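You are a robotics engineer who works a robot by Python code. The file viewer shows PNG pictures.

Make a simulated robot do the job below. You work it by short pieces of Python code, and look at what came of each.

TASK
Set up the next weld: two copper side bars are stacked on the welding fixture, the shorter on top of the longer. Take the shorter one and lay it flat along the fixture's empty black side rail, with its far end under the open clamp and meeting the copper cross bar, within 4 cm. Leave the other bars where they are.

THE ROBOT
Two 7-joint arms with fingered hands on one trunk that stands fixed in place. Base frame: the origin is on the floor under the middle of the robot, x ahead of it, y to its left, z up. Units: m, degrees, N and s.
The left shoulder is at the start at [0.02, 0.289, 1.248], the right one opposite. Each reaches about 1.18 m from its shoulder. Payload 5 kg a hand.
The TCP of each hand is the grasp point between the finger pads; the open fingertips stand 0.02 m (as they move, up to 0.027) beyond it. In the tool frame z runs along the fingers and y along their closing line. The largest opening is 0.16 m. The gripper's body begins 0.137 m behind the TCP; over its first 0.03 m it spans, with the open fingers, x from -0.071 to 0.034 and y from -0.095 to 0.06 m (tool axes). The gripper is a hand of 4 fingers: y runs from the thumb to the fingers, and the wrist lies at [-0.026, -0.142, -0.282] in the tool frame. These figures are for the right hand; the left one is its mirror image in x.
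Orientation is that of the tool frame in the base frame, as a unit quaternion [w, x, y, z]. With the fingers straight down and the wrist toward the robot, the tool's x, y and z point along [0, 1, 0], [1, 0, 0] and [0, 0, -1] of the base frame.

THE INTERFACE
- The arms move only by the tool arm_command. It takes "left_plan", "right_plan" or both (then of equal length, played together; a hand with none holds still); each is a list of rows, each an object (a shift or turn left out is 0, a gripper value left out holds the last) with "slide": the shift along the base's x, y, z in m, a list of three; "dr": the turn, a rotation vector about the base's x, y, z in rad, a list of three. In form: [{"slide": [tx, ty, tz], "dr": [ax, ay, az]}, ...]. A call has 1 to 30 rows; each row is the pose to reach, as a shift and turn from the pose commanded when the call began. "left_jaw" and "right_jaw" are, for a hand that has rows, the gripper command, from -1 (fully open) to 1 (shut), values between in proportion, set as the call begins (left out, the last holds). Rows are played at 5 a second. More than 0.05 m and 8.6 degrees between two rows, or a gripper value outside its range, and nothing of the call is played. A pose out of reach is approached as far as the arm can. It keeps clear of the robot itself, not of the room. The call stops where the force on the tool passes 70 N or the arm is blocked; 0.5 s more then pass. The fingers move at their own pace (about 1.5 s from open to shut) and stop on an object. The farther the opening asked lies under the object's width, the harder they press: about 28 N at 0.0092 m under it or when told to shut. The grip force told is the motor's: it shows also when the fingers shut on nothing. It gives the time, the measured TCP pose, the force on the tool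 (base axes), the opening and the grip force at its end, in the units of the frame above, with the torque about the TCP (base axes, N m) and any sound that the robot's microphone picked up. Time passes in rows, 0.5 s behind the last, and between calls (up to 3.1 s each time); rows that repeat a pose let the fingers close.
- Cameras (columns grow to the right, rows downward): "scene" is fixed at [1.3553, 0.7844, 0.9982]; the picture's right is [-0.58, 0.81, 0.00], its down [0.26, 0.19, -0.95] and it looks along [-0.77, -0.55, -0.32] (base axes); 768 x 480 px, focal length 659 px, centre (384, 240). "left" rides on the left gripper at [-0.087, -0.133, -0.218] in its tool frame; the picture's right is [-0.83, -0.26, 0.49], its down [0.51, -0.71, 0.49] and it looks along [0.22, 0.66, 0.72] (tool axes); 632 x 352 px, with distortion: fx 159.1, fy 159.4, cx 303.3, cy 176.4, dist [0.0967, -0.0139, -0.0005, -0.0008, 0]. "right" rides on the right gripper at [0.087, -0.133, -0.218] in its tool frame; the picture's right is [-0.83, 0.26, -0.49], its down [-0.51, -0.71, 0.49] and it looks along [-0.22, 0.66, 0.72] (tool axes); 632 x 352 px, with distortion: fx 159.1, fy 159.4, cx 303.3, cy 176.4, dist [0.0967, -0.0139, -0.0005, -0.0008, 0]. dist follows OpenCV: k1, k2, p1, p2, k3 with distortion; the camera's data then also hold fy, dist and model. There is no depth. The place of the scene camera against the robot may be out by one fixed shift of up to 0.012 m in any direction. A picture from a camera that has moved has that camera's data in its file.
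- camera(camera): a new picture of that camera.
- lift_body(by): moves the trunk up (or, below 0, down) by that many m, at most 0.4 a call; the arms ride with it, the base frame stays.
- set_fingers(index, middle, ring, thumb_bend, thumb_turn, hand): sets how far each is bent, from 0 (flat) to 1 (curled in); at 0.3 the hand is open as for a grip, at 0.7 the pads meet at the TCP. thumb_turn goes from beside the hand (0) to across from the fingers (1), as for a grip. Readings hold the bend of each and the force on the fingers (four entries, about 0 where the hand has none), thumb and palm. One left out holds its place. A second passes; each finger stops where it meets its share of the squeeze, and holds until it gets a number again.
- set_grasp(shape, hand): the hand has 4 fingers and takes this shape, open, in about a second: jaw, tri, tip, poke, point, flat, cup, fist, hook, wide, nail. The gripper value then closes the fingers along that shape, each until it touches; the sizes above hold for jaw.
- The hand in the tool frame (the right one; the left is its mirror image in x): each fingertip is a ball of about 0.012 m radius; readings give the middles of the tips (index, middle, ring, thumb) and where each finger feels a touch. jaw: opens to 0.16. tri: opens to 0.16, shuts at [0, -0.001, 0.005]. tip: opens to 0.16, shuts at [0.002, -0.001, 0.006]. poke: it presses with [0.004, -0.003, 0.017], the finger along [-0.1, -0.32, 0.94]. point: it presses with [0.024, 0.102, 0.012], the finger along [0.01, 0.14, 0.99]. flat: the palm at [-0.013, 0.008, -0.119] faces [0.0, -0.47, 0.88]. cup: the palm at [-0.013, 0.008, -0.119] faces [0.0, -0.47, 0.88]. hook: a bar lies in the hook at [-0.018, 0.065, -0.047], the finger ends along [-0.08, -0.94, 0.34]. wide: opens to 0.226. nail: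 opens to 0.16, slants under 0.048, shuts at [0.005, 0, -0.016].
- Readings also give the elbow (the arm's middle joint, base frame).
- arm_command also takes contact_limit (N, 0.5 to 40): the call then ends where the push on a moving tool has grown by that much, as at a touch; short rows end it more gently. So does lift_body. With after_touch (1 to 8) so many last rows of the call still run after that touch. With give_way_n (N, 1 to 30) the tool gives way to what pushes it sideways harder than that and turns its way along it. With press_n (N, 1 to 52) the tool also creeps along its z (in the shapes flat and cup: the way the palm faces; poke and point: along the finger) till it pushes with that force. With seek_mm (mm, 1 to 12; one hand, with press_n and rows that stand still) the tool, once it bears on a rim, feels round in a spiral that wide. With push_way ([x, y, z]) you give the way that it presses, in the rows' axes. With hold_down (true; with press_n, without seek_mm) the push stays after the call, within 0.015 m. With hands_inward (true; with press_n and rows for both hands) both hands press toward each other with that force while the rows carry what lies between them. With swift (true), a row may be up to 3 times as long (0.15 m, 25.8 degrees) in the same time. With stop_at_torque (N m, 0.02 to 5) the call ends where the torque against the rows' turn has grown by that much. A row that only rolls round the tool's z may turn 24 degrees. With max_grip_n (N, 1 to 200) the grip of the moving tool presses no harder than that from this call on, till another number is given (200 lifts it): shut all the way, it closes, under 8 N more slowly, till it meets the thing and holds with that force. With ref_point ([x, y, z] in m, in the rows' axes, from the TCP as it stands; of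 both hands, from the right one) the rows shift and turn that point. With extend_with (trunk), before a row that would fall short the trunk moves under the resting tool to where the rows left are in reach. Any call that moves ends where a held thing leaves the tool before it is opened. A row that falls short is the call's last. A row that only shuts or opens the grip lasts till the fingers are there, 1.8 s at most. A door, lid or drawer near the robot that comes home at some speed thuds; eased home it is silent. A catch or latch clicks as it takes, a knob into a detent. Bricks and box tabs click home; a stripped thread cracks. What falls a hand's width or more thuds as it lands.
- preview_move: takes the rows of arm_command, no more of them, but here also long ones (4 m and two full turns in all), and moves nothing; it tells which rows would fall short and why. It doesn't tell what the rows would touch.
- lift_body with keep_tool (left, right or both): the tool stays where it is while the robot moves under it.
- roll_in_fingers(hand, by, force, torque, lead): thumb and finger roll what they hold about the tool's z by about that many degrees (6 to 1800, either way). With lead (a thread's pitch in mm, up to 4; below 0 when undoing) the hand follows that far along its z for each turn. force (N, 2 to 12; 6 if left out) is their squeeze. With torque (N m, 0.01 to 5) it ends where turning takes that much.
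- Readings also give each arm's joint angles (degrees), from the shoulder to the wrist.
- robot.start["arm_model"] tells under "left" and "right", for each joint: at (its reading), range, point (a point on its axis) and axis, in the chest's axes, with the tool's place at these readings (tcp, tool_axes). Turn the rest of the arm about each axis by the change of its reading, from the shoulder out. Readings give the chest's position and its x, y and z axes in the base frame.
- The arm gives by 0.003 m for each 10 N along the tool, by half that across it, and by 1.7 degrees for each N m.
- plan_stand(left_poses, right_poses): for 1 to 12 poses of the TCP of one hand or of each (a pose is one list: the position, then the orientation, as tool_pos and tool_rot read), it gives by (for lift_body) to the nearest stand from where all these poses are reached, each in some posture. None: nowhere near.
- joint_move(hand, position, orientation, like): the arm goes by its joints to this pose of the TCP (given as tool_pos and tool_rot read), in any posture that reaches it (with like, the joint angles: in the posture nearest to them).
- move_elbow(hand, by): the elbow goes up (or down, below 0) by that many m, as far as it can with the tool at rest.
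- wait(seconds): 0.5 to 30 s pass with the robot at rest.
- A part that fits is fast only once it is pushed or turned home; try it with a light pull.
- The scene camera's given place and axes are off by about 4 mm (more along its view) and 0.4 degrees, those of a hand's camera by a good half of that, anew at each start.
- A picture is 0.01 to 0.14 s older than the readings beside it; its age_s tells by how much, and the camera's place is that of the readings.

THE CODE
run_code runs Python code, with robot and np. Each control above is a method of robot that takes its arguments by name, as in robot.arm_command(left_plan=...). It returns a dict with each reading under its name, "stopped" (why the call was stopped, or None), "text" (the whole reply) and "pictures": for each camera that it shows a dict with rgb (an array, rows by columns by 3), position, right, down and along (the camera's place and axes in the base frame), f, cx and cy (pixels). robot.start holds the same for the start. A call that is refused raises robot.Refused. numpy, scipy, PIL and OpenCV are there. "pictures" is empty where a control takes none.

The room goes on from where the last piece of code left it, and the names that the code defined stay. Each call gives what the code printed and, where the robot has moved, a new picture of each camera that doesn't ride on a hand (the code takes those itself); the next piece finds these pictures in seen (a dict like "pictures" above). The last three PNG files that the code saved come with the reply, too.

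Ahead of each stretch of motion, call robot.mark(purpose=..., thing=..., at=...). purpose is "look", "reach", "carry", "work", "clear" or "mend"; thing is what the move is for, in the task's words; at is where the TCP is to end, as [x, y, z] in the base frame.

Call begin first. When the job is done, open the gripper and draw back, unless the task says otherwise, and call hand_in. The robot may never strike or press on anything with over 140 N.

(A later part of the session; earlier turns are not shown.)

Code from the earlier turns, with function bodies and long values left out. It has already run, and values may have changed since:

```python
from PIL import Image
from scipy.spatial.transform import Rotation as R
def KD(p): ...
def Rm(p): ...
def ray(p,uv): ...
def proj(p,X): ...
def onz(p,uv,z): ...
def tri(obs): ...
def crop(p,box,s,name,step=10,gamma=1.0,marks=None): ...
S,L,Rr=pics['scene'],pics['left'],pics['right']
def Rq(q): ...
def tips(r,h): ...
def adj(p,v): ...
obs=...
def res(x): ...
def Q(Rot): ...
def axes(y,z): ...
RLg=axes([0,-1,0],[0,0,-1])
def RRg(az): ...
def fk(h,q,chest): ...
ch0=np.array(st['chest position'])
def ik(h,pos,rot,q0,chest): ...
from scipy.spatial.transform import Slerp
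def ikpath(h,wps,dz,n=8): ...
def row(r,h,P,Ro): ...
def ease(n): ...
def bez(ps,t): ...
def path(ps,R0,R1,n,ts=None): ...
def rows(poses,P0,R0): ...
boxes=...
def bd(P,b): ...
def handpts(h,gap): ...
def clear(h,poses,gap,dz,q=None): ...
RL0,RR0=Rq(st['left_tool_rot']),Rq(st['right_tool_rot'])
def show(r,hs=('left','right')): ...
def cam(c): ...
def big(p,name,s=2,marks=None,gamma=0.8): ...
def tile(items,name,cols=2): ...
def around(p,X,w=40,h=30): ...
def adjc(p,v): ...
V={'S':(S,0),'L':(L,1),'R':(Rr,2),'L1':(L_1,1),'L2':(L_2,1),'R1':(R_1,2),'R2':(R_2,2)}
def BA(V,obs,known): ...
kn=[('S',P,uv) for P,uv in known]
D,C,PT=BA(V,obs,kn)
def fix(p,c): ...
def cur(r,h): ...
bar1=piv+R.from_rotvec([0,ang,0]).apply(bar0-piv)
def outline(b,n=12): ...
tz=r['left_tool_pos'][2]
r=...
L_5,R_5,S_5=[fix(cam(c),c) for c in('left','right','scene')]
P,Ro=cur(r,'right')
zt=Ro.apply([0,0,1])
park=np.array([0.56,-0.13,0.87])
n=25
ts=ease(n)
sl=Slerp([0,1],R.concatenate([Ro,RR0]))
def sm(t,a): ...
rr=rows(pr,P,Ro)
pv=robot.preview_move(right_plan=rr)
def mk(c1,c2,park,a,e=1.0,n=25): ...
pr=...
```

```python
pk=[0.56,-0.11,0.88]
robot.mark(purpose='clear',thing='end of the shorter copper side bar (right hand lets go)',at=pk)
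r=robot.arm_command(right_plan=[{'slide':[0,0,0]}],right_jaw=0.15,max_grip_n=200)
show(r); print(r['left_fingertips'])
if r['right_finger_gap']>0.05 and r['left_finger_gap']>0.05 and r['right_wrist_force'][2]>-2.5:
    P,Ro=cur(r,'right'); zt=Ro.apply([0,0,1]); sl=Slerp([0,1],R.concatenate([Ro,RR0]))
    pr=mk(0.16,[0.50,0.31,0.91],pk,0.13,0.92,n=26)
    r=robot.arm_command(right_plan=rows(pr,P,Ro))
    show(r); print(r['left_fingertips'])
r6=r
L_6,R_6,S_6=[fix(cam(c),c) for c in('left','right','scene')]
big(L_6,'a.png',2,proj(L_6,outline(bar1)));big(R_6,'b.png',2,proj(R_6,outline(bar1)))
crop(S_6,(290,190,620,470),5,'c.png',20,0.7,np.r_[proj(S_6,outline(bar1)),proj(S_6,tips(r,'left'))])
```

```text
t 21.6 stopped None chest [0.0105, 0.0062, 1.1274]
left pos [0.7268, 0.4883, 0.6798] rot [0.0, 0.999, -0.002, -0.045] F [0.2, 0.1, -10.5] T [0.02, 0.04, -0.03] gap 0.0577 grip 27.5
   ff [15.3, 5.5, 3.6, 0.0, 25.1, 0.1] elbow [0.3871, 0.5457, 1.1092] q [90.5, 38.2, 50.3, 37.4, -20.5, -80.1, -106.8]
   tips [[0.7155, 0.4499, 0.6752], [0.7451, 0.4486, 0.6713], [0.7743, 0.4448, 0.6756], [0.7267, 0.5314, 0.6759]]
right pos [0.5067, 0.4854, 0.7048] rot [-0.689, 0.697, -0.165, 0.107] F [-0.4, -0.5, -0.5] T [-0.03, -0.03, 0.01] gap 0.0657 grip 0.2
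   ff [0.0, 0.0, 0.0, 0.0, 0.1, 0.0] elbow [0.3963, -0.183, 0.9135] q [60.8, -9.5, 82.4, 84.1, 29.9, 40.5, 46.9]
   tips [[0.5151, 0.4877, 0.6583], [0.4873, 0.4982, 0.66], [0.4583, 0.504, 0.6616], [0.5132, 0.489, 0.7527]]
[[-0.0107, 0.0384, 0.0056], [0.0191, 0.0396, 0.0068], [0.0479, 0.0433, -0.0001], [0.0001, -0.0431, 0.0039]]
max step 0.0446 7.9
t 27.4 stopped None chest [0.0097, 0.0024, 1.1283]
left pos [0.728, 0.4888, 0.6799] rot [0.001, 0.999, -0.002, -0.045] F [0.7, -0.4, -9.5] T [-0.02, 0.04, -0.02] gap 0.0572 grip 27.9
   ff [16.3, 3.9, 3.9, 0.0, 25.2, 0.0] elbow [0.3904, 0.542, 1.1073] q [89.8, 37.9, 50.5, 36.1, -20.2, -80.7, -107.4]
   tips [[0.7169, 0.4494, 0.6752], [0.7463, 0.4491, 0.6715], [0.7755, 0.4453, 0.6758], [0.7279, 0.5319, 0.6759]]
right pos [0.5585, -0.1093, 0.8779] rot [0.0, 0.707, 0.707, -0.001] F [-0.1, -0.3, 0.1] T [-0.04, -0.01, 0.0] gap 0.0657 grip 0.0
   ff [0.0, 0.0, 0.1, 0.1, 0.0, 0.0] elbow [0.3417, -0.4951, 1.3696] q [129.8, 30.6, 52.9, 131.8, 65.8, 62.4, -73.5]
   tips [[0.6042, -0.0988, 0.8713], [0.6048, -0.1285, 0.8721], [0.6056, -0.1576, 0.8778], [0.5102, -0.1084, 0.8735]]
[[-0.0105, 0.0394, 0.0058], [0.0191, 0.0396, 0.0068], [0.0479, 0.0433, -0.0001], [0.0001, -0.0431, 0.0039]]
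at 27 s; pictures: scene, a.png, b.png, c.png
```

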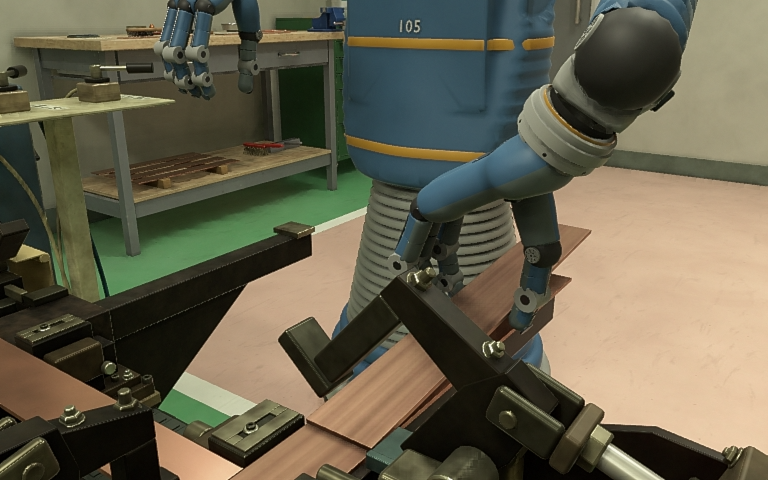

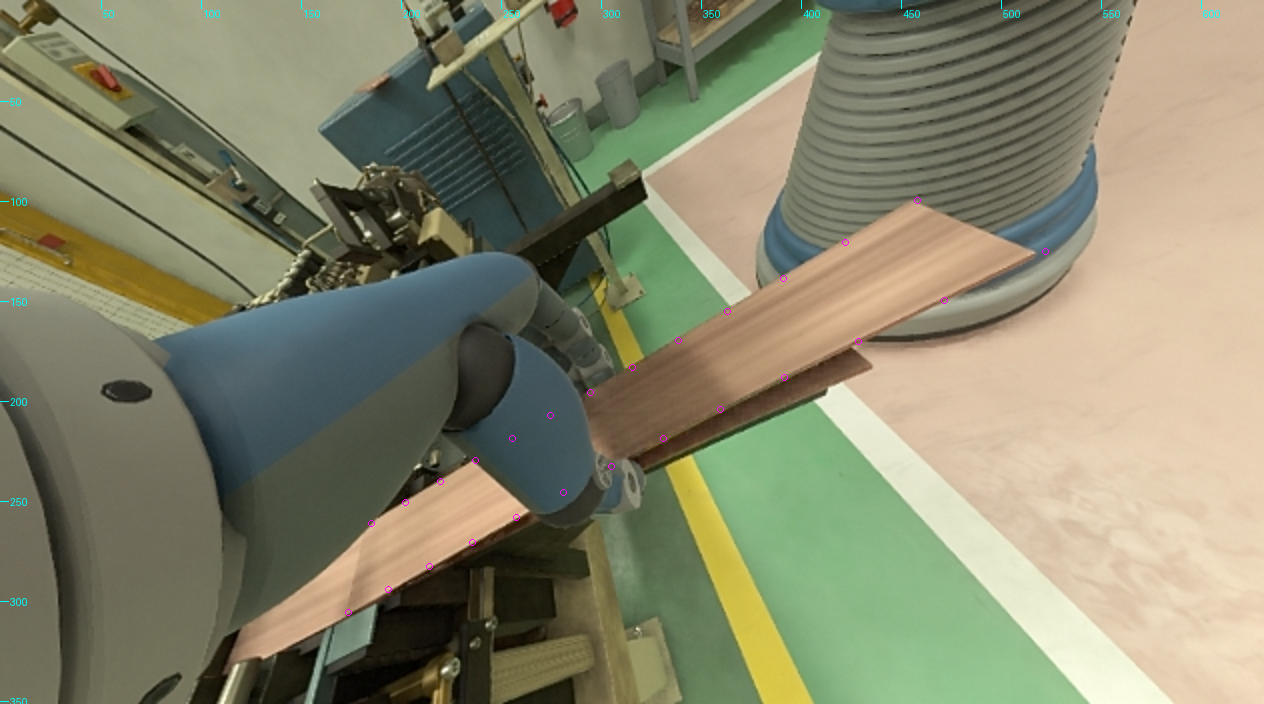

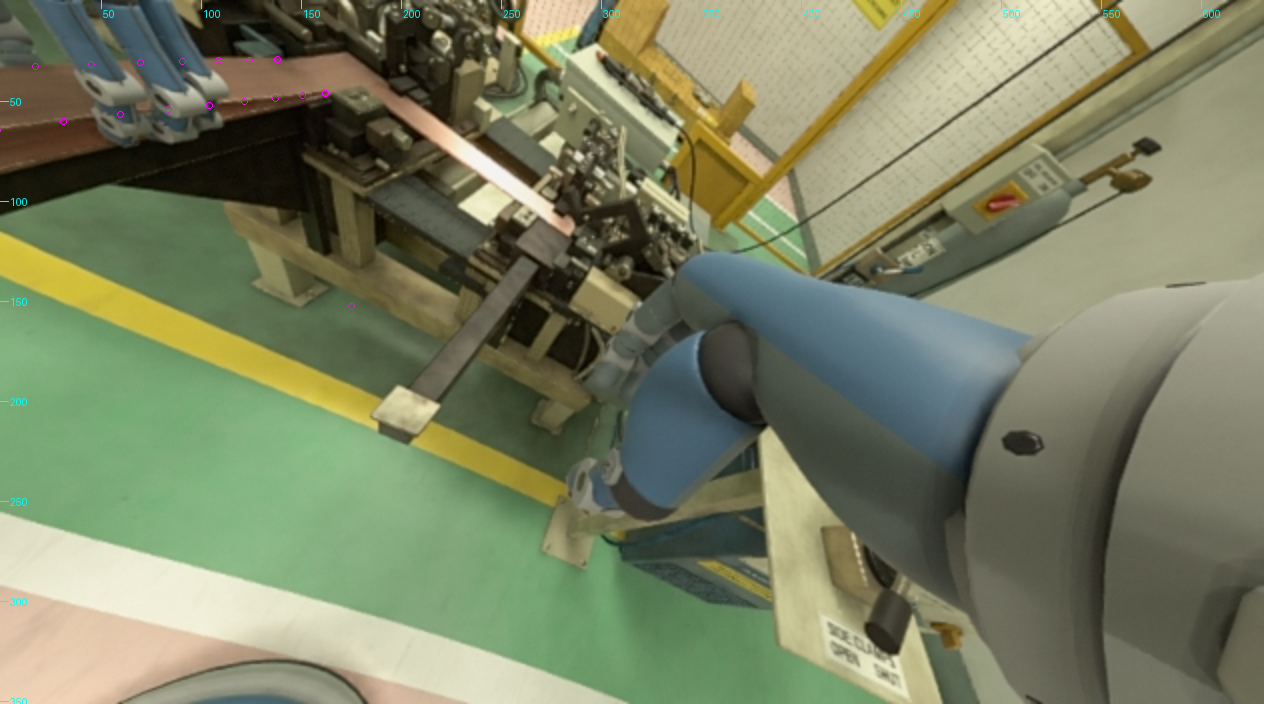

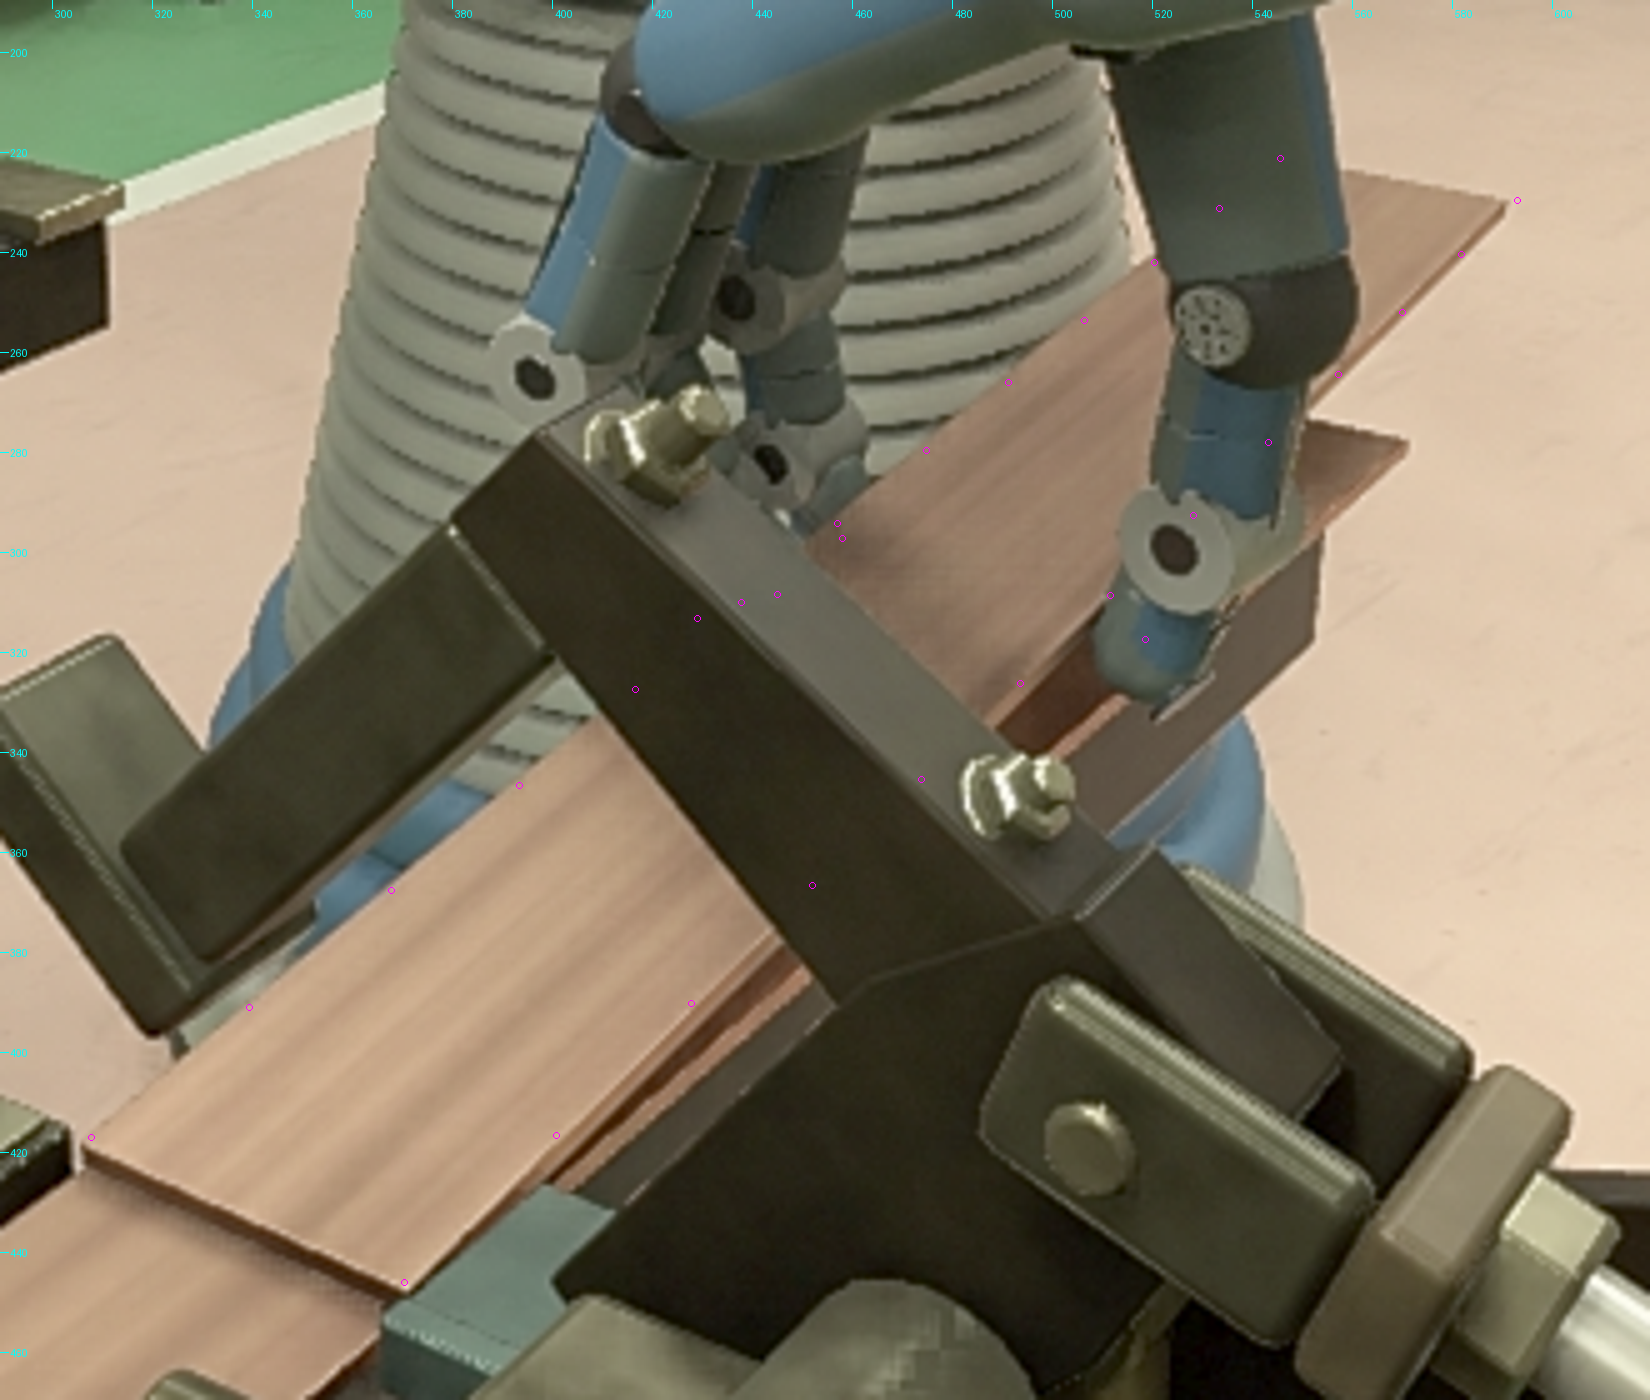

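```python
P,Ro=cur(r,'left')
way=np.array([P,P+[-0.008,0,0.016],[0.708,0.462,0.704],[0.700,0.37,0.706],[0.700,0.20,0.706],[0.708,0.095,0.702],[0.722,0.060,0.694]])
s=np.r_[0,np.cumsum(np.linalg.norm(np.diff(way,axis=0),axis=1))]
from scipy.interpolate import PchipInterpolator
sp=PchipInterpolator(s,way)
n=26
v=np.minimum(1,np.minimum(((np.arange(n)+1.2)/8)**1.3,(n-np.arange(n)-0.3)/6)); ss=np.cumsum(v)/v.sum()*s[-1]
sl=Slerp([0,1],R.concatenate([Ro,RLg]))
pl=[(sp(x),sl(min(1,x/0.035))) for x in ss]
for p,ro in pl[:9]: print(p.round(3),'far end',(p+(ro*Ro.inv()).apply(np.array([0.995,0.489,0.660])-P)).round(3))
rl=rows(pl,P,Ro)
pv=robot.preview_move(left_plan=rl);print(pv['text'])
if 'every row is in reach' in pv['text']:
    robot.mark(purpose='carry',thing='shorter copper side bar, to the empty black side rail',at=way[-1].tolist())
    r=robot.arm_command(left_plan=rl)
    show(r); print(r['left_fingertips'])
    r7=r
    L_7,R_7,S_7=[fix(cam(c),c) for c in('left','right','scene')]
    big(L_7,'a.png',2);big(R_7,'b.png',2)
    crop(S_7,(0,140,400,400),4,'c.png',20,0.6)
```

```text
[0.727 0.489 0.682] far end [0.994 0.489 0.664]
[0.725 0.489 0.687] far end [0.992 0.489 0.671]
[0.722 0.489 0.693] far end [0.989 0.489 0.683]
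[0.717 0.487 0.698] far end [0.985 0.488 0.695]
[0.711 0.474 0.702] far end [0.979 0.476 0.707]
[0.707 0.457 0.704] far end [0.975 0.458 0.708]
[0.704 0.437 0.705] far end [0.972 0.438 0.709]
[0.702 0.413 0.706] far end [0.97  0.415 0.71 ]
[0.7   0.39  0.706] far end [0.968 0.391 0.71 ]
max step 0.024 1.7
every row is in reach
left fingertips at the last pose, as now bent (base frame): [[0.712, 0.022, 0.69], [0.741, 0.022, 0.691], [0.77, 0.018, 0.697], [0.721, 0.105, 0.693]]
t 33.8 stopped None chest [0.0104, 0.0016, 1.1228]
left pos [0.7213, 0.0609, 0.6985] rot [-0.001, 1.0, 0.001, 0.002] F [-0.2, 0.0, -15.7] T [0.05, 0.05, -0.03] gap 0.0535 grip 27.4
   ff [14.4, 1.3, 3.9, 0.1, 22.0, 0.0] elbow [0.4441, 0.4229, 1.1819] q [100.9, 20.5, 49.7, 72.4, -24.2, -40.9, -76.3]
   tips [[0.7117, 0.0247, 0.6933], [0.7405, 0.0264, 0.695], [0.7693, 0.0169, 0.6975], [0.7189, 0.1001, 0.6948]]
right pos [0.5585, -0.1093, 0.8783] rot [0.0, 0.707, 0.707, -0.001] F [0.0, 0.1, 0.6] T [0.02, -0.04, 0.01] gap 0.0657 grip 0.1
   ff [0.0, 0.1, 0.0, 0.0, 0.1, 0.1] elbow [0.3383, -0.4919, 1.3641] q [130.3, 30.5, 53.6, 131.6, 66.9, 62.9, -74.2]
   tips [[0.6042, -0.0988, 0.8717], [0.6048, -0.1285, 0.8725], [0.6056, -0.1576, 0.8782], [0.5102, -0.1084, 0.8739]]
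[[-0.0097, 0.0362, 0.0051], [0.0191, 0.0345, 0.0035], [0.0479, 0.0441, 0.0011], [-0.0023, -0.0392, 0.0038]]
at 34 s; pictures: scene, a.png, b.png, c.png
```

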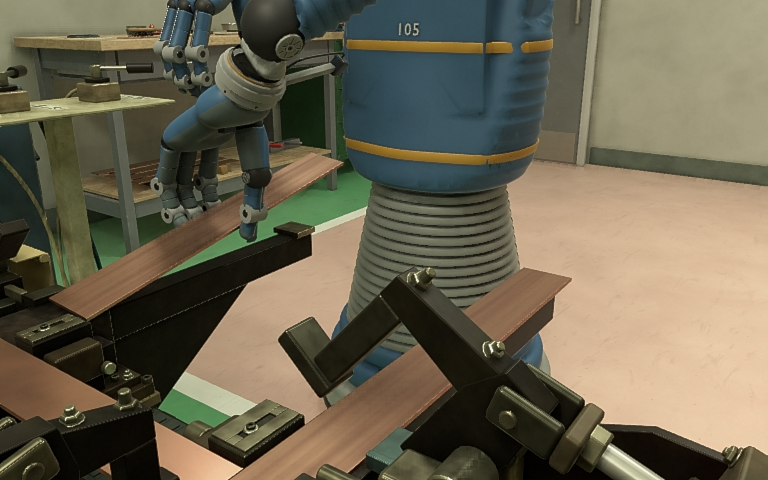

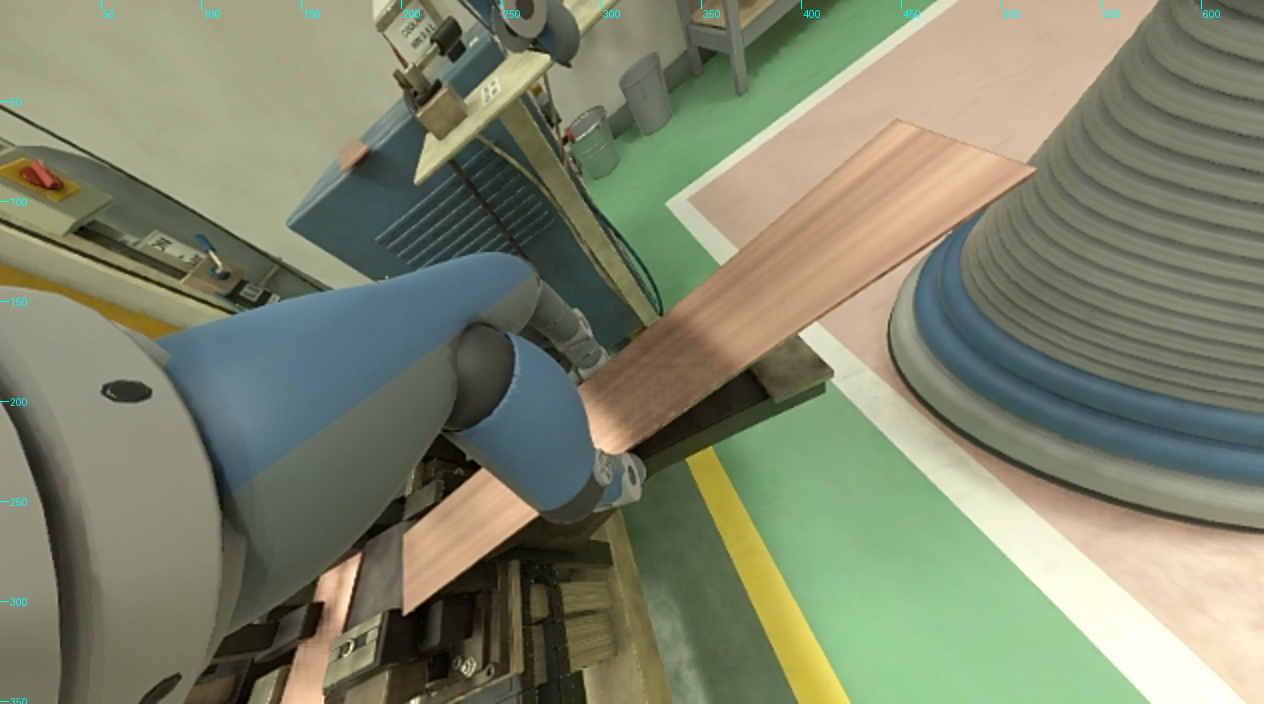

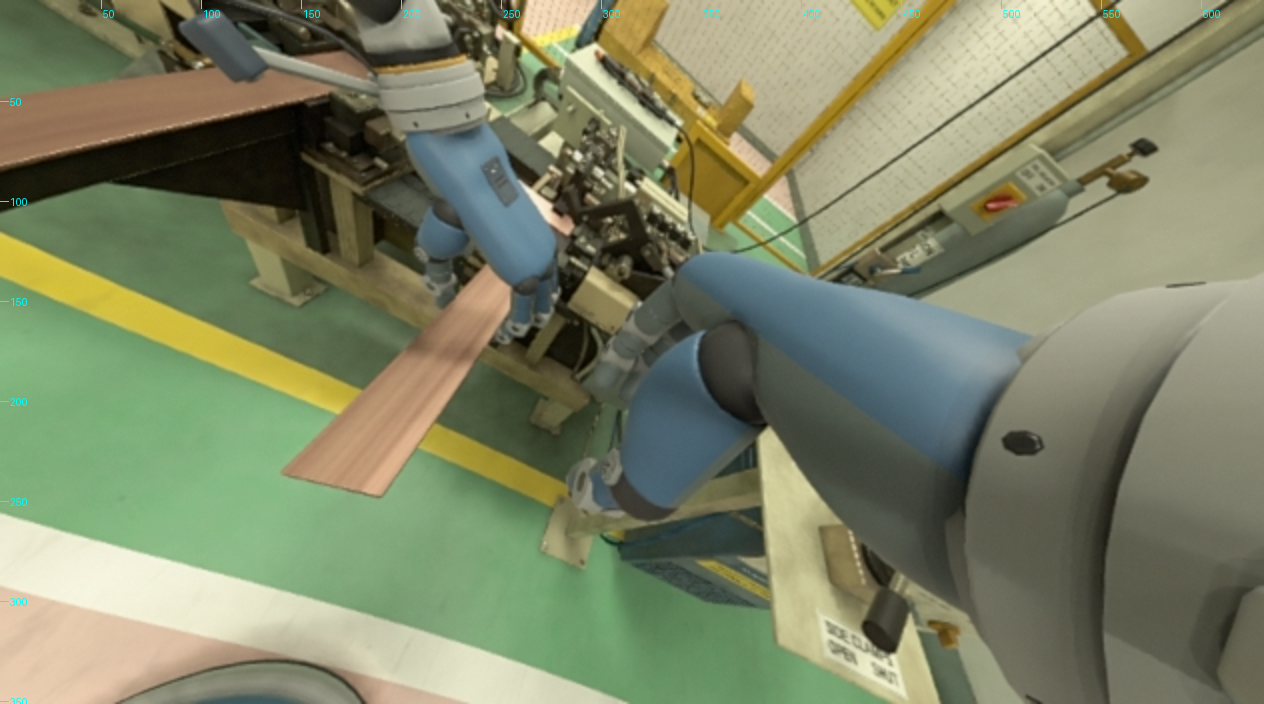

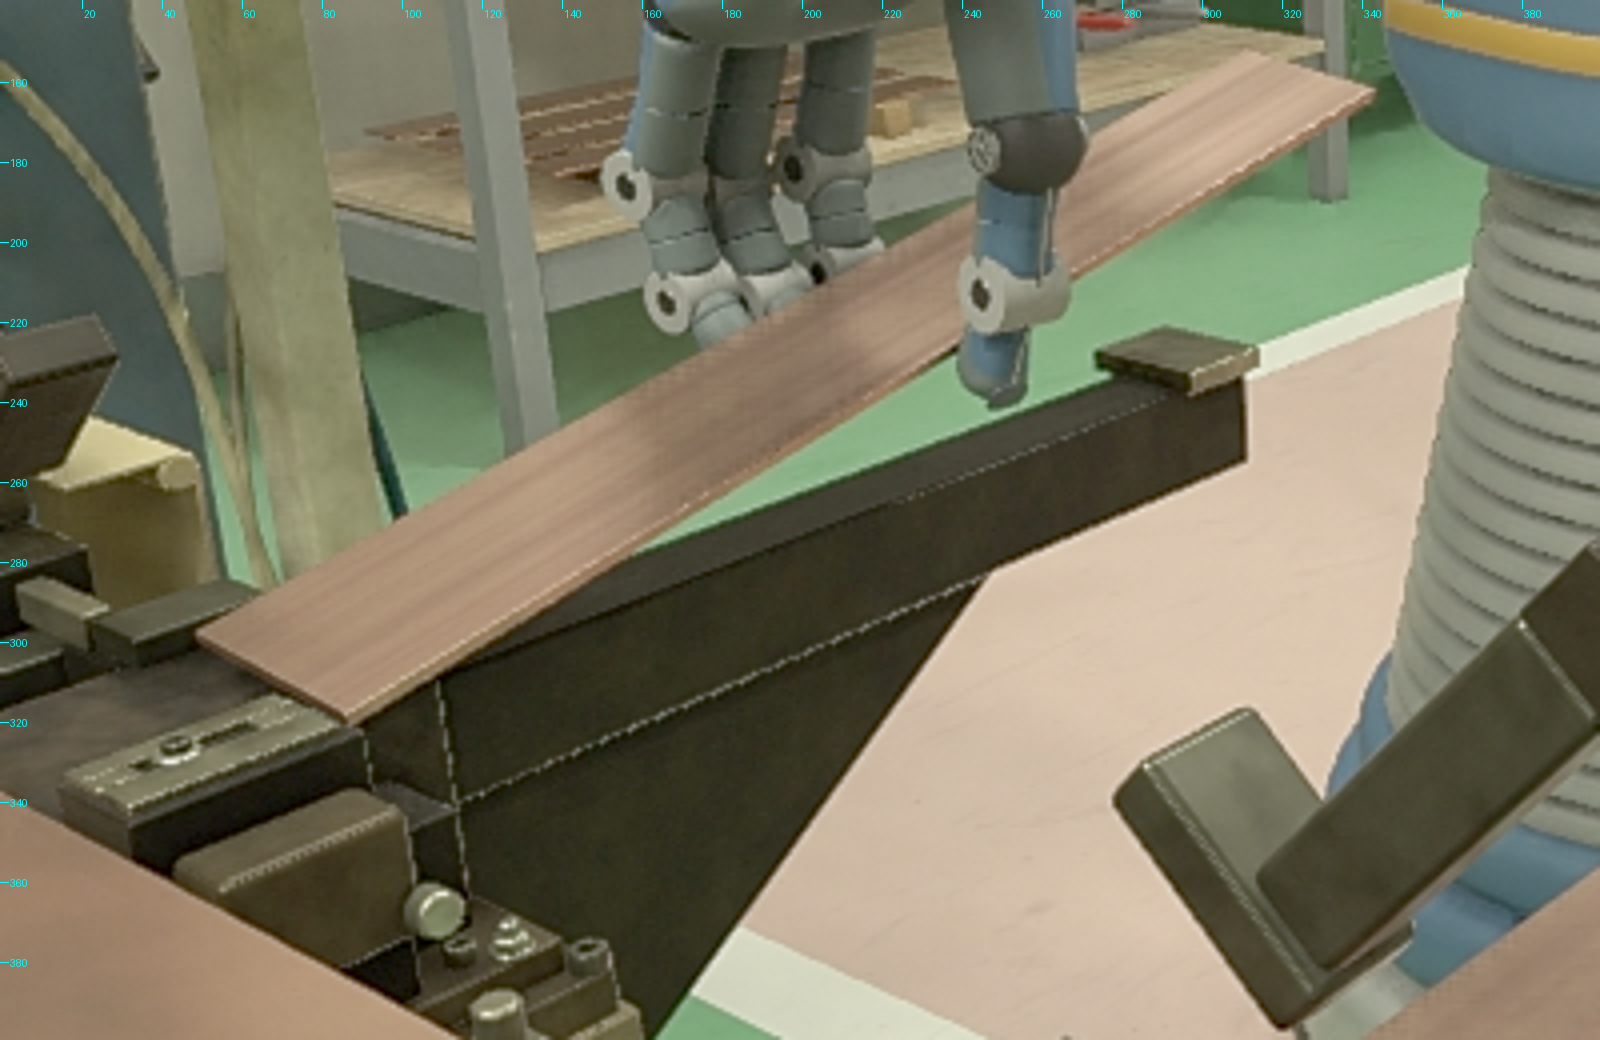

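```python
print(r['text'])
def tile(items,name,cols=2):
    ims=[]
    for it in items:
        p,box,s=it[:3]; crop(p,box,s,name,10,it[4] if len(it)>4 else 0.65,it[3] if len(it)>3 else None); ims.append(Image.open(name).copy())
    W=max(i.width for i in ims);H=max(i.height for i in ims);n=len(ims)
    o=Image.new('RGB',(W*cols,H*((n+cols-1)//cols)))
    for k,i in enumerate(ims): o.paste(i,((k%cols)*W,(k//cols)*H))
    o.save(name)
tile([(S_7,(30,275,110,335),10),(S_7,(280,135,360,195),10),(L_7,(440,45,520,105),10),(R_7,(130,205,210,265),10)],'a.png')
crop(L_7,(140,220,270,352),10,'b.png',10,0.55)
crop(L_7,(360,150,430,210),12,'c.png',10,0.55)
```

```text
t: 33.8
left_tool_pos: [0.7213, 0.0609, 0.6985]
left_tool_rot: [-0.001, 1.0, 0.001, 0.002]
left_wrist_force: [-0.2, 0.0, -15.7]
left_torque: [0.05, 0.05, -0.03]
left_finger_gap: 0.0535
left_finger_force: 27.4
left_shape: jaw
left_bend: [0.59, 0.59, 0.54, 0.56, 1.0]
left_finger forces: [14.4, 1.3, 3.9, 0.1, 22.0, 0.0]
left_fingertips: [[-0.0097, 0.0362, 0.0051], [0.0191, 0.0345, 0.0035], [0.0479, 0.0441, 0.0011], [-0.0023, -0.0392, 0.0038]]
left_touch: [[-0.0109, 0.038, -0.0165], [0.0215, 0.0377, -0.0102], [0.0484, 0.036, -0.0053], [-0.0016, -0.0306, -0.002]]
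left_joint angles: [100.9, 20.5, 49.7, 72.4, -24.2, -40.9, -76.3]
left_elbow: [0.4441, 0.4229, 1.1819]
right_tool_pos: [0.5585, -0.1093, 0.8783]
right_tool_rot: [0.0, 0.707, 0.707, -0.001]
right_wrist_force: [0.0, 0.1, 0.6]
right_torque: [0.02, -0.04, 0.01]
right_finger_gap: 0.0657
right_finger_force: 0.1
right_shape: jaw
right_bend: [0.53, 0.53, 0.53, 0.56, 1.0]
right_finger forces: [0.0, 0.1, 0.0, 0.0, 0.1, 0.1]
right_fingertips: [[0.0105, 0.0457, 0.0065], [-0.0192, 0.0463, 0.0058], [-0.0483, 0.0471, 0.0001], [0.0009, -0.0483, 0.0045]]
right_joint angles: [130.3, 30.5, 53.6, 131.6, 66.9, 62.9, -74.2]
right_elbow: [0.3383, -0.4919, 1.3641]
left joints allow a turn about the tool's z of: [50.0, -90.0]
trunk travel left (down, up): [-0.131, 0.559]
chest position: [0.0104, 0.0016, 1.1228]
chest axes: [[1.0, 0.0, -0.0092], [0.0, 1.0, 0.0001], [0.0092, -0.0001, 1.0]]
at 34 s; pictures: a.png, b.png, c.png
```

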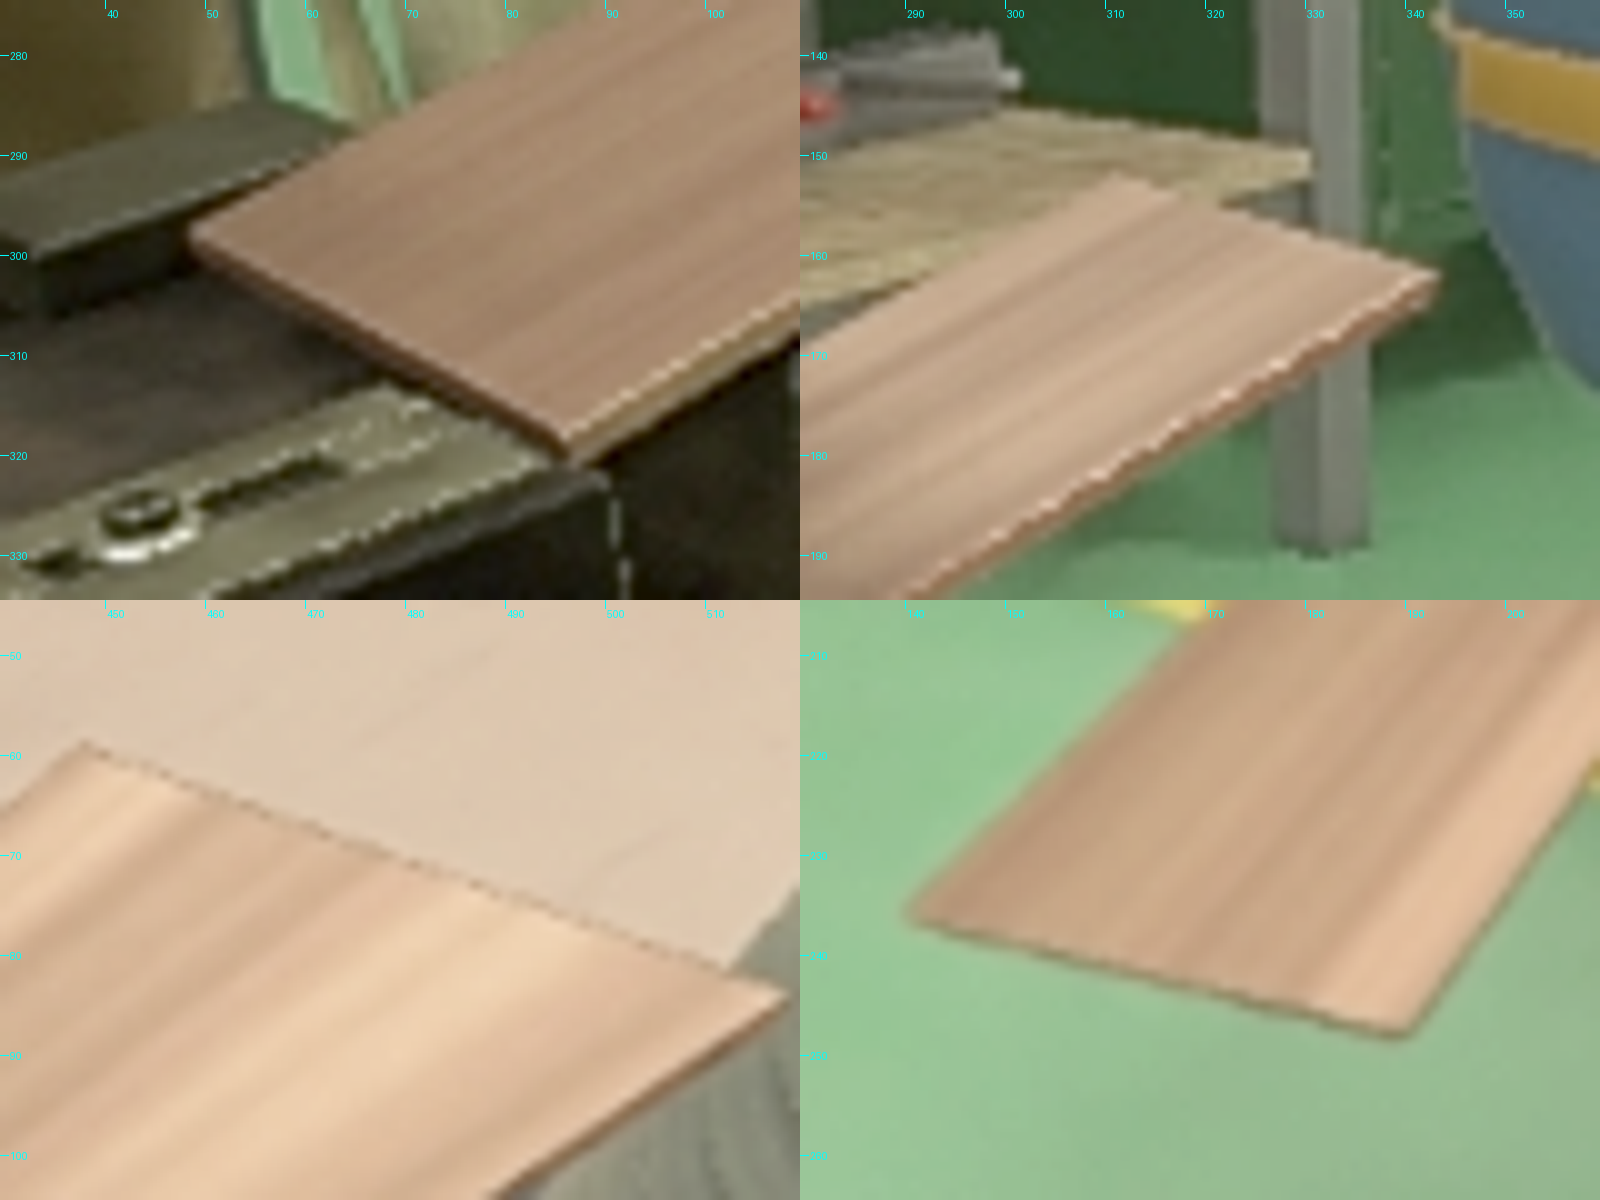

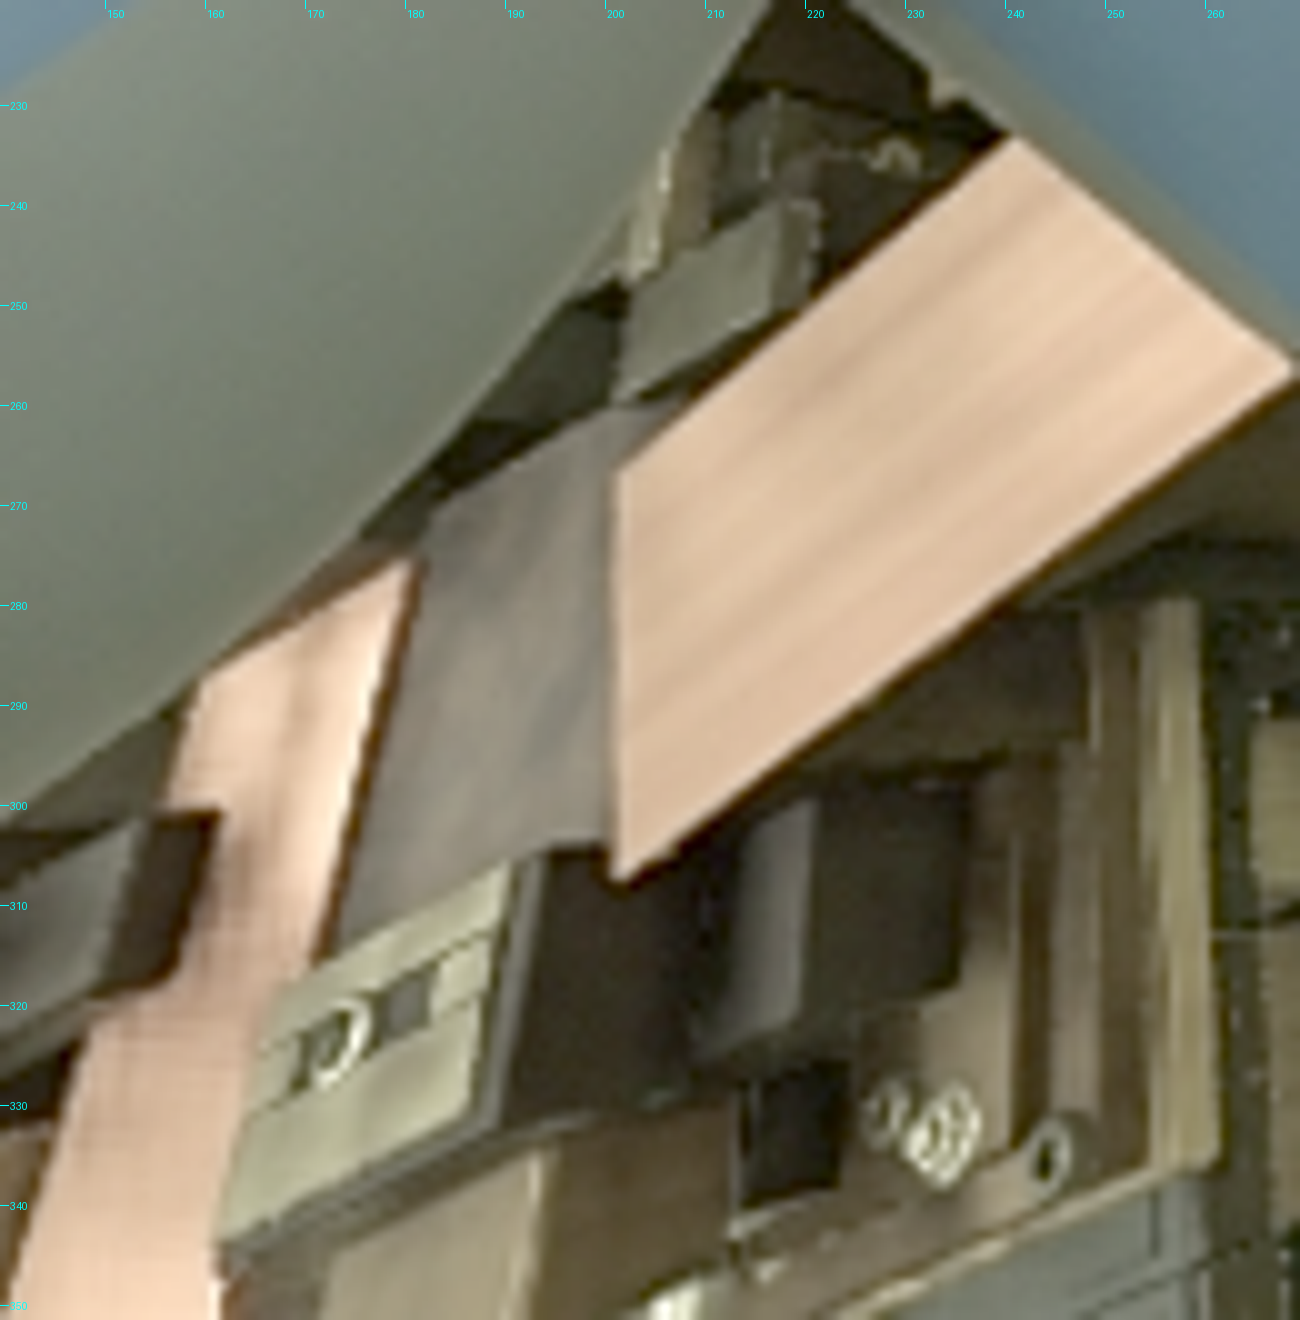

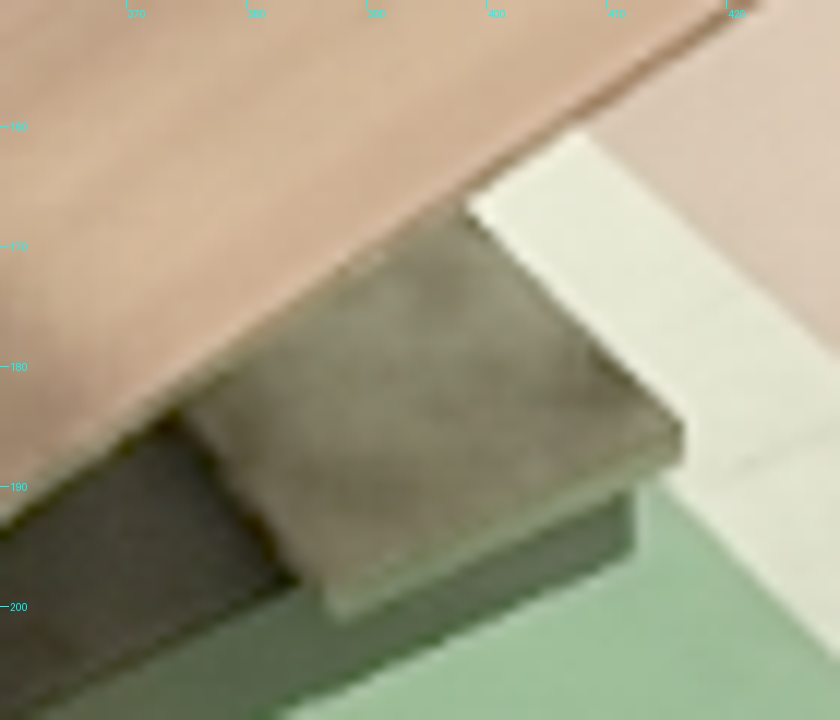

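```python
def raw(p,c): return adjc(p,-D[{'scene':0,'left':1,'right':2}[c]])
V['L7']=(raw(L_7,'left'),1);V['R7']=(raw(R_7,'right'),2)
obs['h_f-']={'S':(48.3,297.7),'L7':(201,266.5)}
obs['h_f+']={'S':(86.3,318.3),'L7':(200.8,308)}
obs['h_n-']={'S':(311.3,151.7),'L7':(447.7,58.7),'R7':(190.3,247.8)}
obs['h_n+']={'S':(343.7,161.3),'L7':(518.7,83.7),'R7':(139.5,235.7)}
obs['pad_n+']['L7']=(416.5,185);obs['pad_f+']['L7']=(386.5,198.5)
obs['cb_in']['L7']=(180.7,275.3)
obs['boltR']['L7']=(172,324.3)
obs['og_f']={'S':(33,300),'L7':(200.7,259)}
obs['sp_n']={'S':(68,312.7),'L7':(190.5,305.7)}
D2,C,PT2=BA(V,obs,kn)
Hh=np.array([PT2[k] for k in['h_n-','h_n+','h_f+','h_f-']])
def barpose(H):
    c=H.mean(0); ex=(H[2]+H[3]-H[0]-H[1])/2; ey=(H[1]+H[2]-H[0]-H[3])/2
    print('centre',c,'len',np.linalg.norm(ex),'wid',np.linalg.norm(ey))
    ex/=np.linalg.norm(ex);ey-=ex*(ey@ex);ey/=np.linalg.norm(ey)
    Rb=R.from_matrix(np.c_[ex,ey,np.cross(ex,ey)]); print('yaw,pitch,roll',Rb.as_euler('ZYX',degrees=True)); return c,Rb
cb,Rb=barpose(Hh)
Sx=C['S']
print('cross bar near edge',onz(Sx,(0,337),0.659),onz(Sx,(115,400),0.659),onz(Sx,(243,468),0.659))
print('block edge in L7',[onz(C['L7'],u,0.655) for u in[(183,271),(200,260.5),(172,313),(191,304.5)]])
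print('cb edge in L7',[onz(C['L7'],u,0.659) for u in[(180.7,275.3),(170.5,315),(160,287)]])
```

```text
[[ 0.0087  0.0039 -0.0005 -0.0052  0.0014  0.0037]
 [-0.002  -0.0021  0.0011  0.0031  0.0033  0.0023]
 [ 0.0008  0.0008 -0.0044  0.0005  0.0086  0.0015]]
bar_n- [0.4668 0.4546 0.6636] {'S': [-0.2, 0.1], 'L': [0.1, -0.1], 'L1': [-0.1, 0.0], 'L2': [0.2, 0.1], 'R2': [-0.0, 0.2]}
bar_n+ [0.4662 0.524  0.6634] {'S': [-0.0, 0.0], 'L': [-0.1, 0.0], 'L1': [0.2, -0.1], 'L2': [-0.1, -0.0]}
pad_f- [0.5988 0.031  0.6542] {'S': [-0.0, -0.0], 'R': [-0.0, 0.0]}
pad_n- [0.5556 0.0292 0.6533] {'S': [-0.1, -0.0], 'R': [-0.1, 0.0]}
pad_n+ [0.5549 0.084  0.654 ] {'S': [0.6, 0.0], 'R': [-0.2, 0.0], 'L7': [-0.5, -0.1]}
pad_f+ [0.5985 0.0841 0.6545] {'S': [0.1, -0.1], 'R': [0.6, 0.0], 'L7': [0.1, 0.1]}
blk_n+ [0.9544 0.0948 0.6539] {'L': [-0.2, -0.3], 'R': [-0.2, 0.5]}
blk_n- [0.9539 0.0154 0.6556] {'S': [0.0, 0.1], 'L': [0.1, -0.1], 'R': [0.0, -0.3]}
cb_in [1.067  0.0226 0.6601] {'L': [0.0, 0.3], 'R': [-0.2, 0.4], 'L7': [-0.4, -0.2]}
cb_out [1.1345 0.0202 0.6587] {'L': [0.0, 0.0], 'R': [0.0, -0.1]}
lb_f+ [1.1272 0.5238 0.6623] {'L': [-0.1, -0.1], 'R': [-0.1, 0.1]}
lb_f- [1.1359 0.4585 0.6552] {'L': [0.0, 0.0], 'R': [0.0, -0.0]}
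rail_s+ [0.9393 0.0782 0.6454] {'S': [-0.1, -0.1], 'L': [0.3, 1.2], 'R': [-0.1, -0.4]}
boltR [1.0353 0.1118 0.6717] {'S': [0.1, 0.1], 'L': [0.3, -0.2], 'R': [0.3, -1.6], 'L7': [0.1, 0.1]}
boltL [1.0352 0.4322 0.6715] {'S': [0.4, 0.3], 'L': [-0.1, -0.1], 'R': [0.4, -0.2], 'L1': [-0.4, -1.0], 'L2': [-0.3, -0.6]}
bar_f- [0.9913 0.4558 0.6632] {'S': [0.4, 0.0], 'L1': [0.3, 0.6], 'L2': [0.7, 0.2], 'R1': [-0.2, -0.1], 'R2': [-0.5, -0.4]}
bar_f+ [0.9924 0.5239 0.6646] {'S': [-1.2, -0.1], 'L1': [-0.1, -0.3], 'L2': [-0.4, 0.2], 'R1': [0.4, 0.3], 'R2': [1.0, 0.6]}
h_f- [0.9894 0.0365 0.6691] {'S': [-0.1, -0.1], 'L7': [0.2, 0.1]}
h_f+ [0.9843 0.1065 0.6589] {'S': [-0.1, -0.1], 'L7': [0.1, 0.1]}
h_n- [0.4721 0.0098 0.7586] {'S': [0.2, -0.0], 'L7': [-0.2, -0.0], 'R7': [-0.1, 0.0]}
h_n+ [0.4669 0.0787 0.7481] {'S': [-0.2, 0.3], 'L7': [0.0, -0.1], 'R7': [-0.1, -0.1]}
og_f [0.999  0.0178 0.665 ] {'S': [-0.2, -0.2], 'L7': [0.6, 0.4]}
sp_n [0.9995 0.0972 0.6693] {'S': [0.1, 0.1], 'L7': [-0.1, -0.1]}
[[0.2, -0.3], [0.2, -0.6], [-0.3, -0.9], [0.1, 0.1], [0.3, -0.6], [-0.6, -0.2]]
centre [0.7282 0.0579 0.7087] len 0.5257240543772898 wid 0.0703961654003288
yaw,pitch,roll [ 3.0129  9.7841 -8.5002]
cross bar near edge [1.0655 0.0724 0.659 ] [1.0669 0.2873 0.659 ] [1.0663 0.4546 0.659 ]
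block edge in L7 [array([1.0697, 0.013 , 0.655 ]), array([1.0174, 0.0118, 0.655 ]), array([1.0717, 0.0871, 0.655 ]), array([1.0195, 0.0905, 0.655 ])]
cb edge in L7 [array([1.0675, 0.0227, 0.659 ]), array([1.0681, 0.0908, 0.659 ]), array([1.1326, 0.0218, 0.659 ])]
at 34 s; pictures: none, as the robot has not moved
```

```python
P,Ro=cur(r,'left')
tb=Rb.inv().apply(tips(r,'left')-cb); print('tips in bar frame (top face z=0)\n',tb)
print('touch',Rb.inv().apply(P+Ro.apply(np.array(r['left_touch']))-cb))
print('TCP in bar frame',Rb.inv().apply(P-cb))
Sx=C['S']
# rail cross-section
for z in(0.643,0.645,0.647):
    print(z,'+y edge',onz(Sx,(200,273.5),z),onz(Sx,(290,238),z),'-y edge',onz(Sx,(200,262),z),onz(Sx,(120,292),z),'| R',onz(C['R'],(223.5,248),z),onz(C['R'],(238,253.5),z),'| L7',onz(C['L7'],(384,198.7),z),onz(C['L7'],(360,209.5),z))
tgt=np.array([0.8015,0.057,0.659])
Pf=tgt+Rb.inv().apply(P-cb); Rf=Rb.inv()*Ro
print(Pf,Q(Rf))
print(robot.preview_move(left_plan=[row(r,'left',Pf,Rf)])['text'])
crop(S,(180,210,330,300),10,'a.png',10,0.5)
```

```text
tips in bar frame (top face z=0)
 [[-0.0153 -0.0292 -0.0228]
 [ 0.0128 -0.0299 -0.0163]
 [ 0.0403 -0.0419 -0.0107]
 [-0.0045  0.0444 -0.0084]]
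touch [[-0.0203 -0.0341 -0.0023]
 [ 0.0126 -0.0353 -0.003 ]
 [ 0.04   -0.0349 -0.0031]
 [-0.0053  0.035  -0.004 ]]
TCP in bar frame [-0.0049  0.005  -0.0105]
0.643 +y edge [0.7904 0.0723 0.643 ] [0.6012 0.0702 0.643 ] -y edge [0.7599 0.0359 0.643 ] [0.8954 0.0369 0.643 ] | R [0.6031 0.0746 0.643 ] [0.6038 0.0377 0.643 ] | L7 [0.6002 0.0777 0.643 ] [0.6414 0.0763 0.643 ]
0.645 +y edge [0.7936 0.0764 0.645 ] [0.6055 0.0743 0.645 ] -y edge [0.7633 0.0402 0.645 ] [0.898  0.0412 0.645 ] | R [0.6027 0.0747 0.645 ] [0.6034 0.0379 0.645 ] | L7 [0.6004 0.0785 0.645 ] [0.6414 0.0772 0.645 ]
0.647 +y edge [0.7968 0.0805 0.647 ] [0.6098 0.0784 0.647 ] -y edge [0.7666 0.0445 0.647 ] [0.9006 0.0455 0.647 ] | R [0.6023 0.0748 0.647 ] [0.603  0.0382 0.647 ] | L7 [0.6007 0.0793 0.647 ] [0.6413 0.078  0.647 ]
[0.7966 0.062  0.6485] [-0.07689554358840656, 0.9928948845000009, -0.03151546176850657, 0.08516806549107007]
every row is in reach
left fingertips at the last pose, as now bent (base frame): [[0.786, 0.029, 0.635], [0.814, 0.027, 0.64], [0.842, 0.015, 0.647], [0.797, 0.101, 0.649]]
at 34 s; pictures: scene, a.png
```

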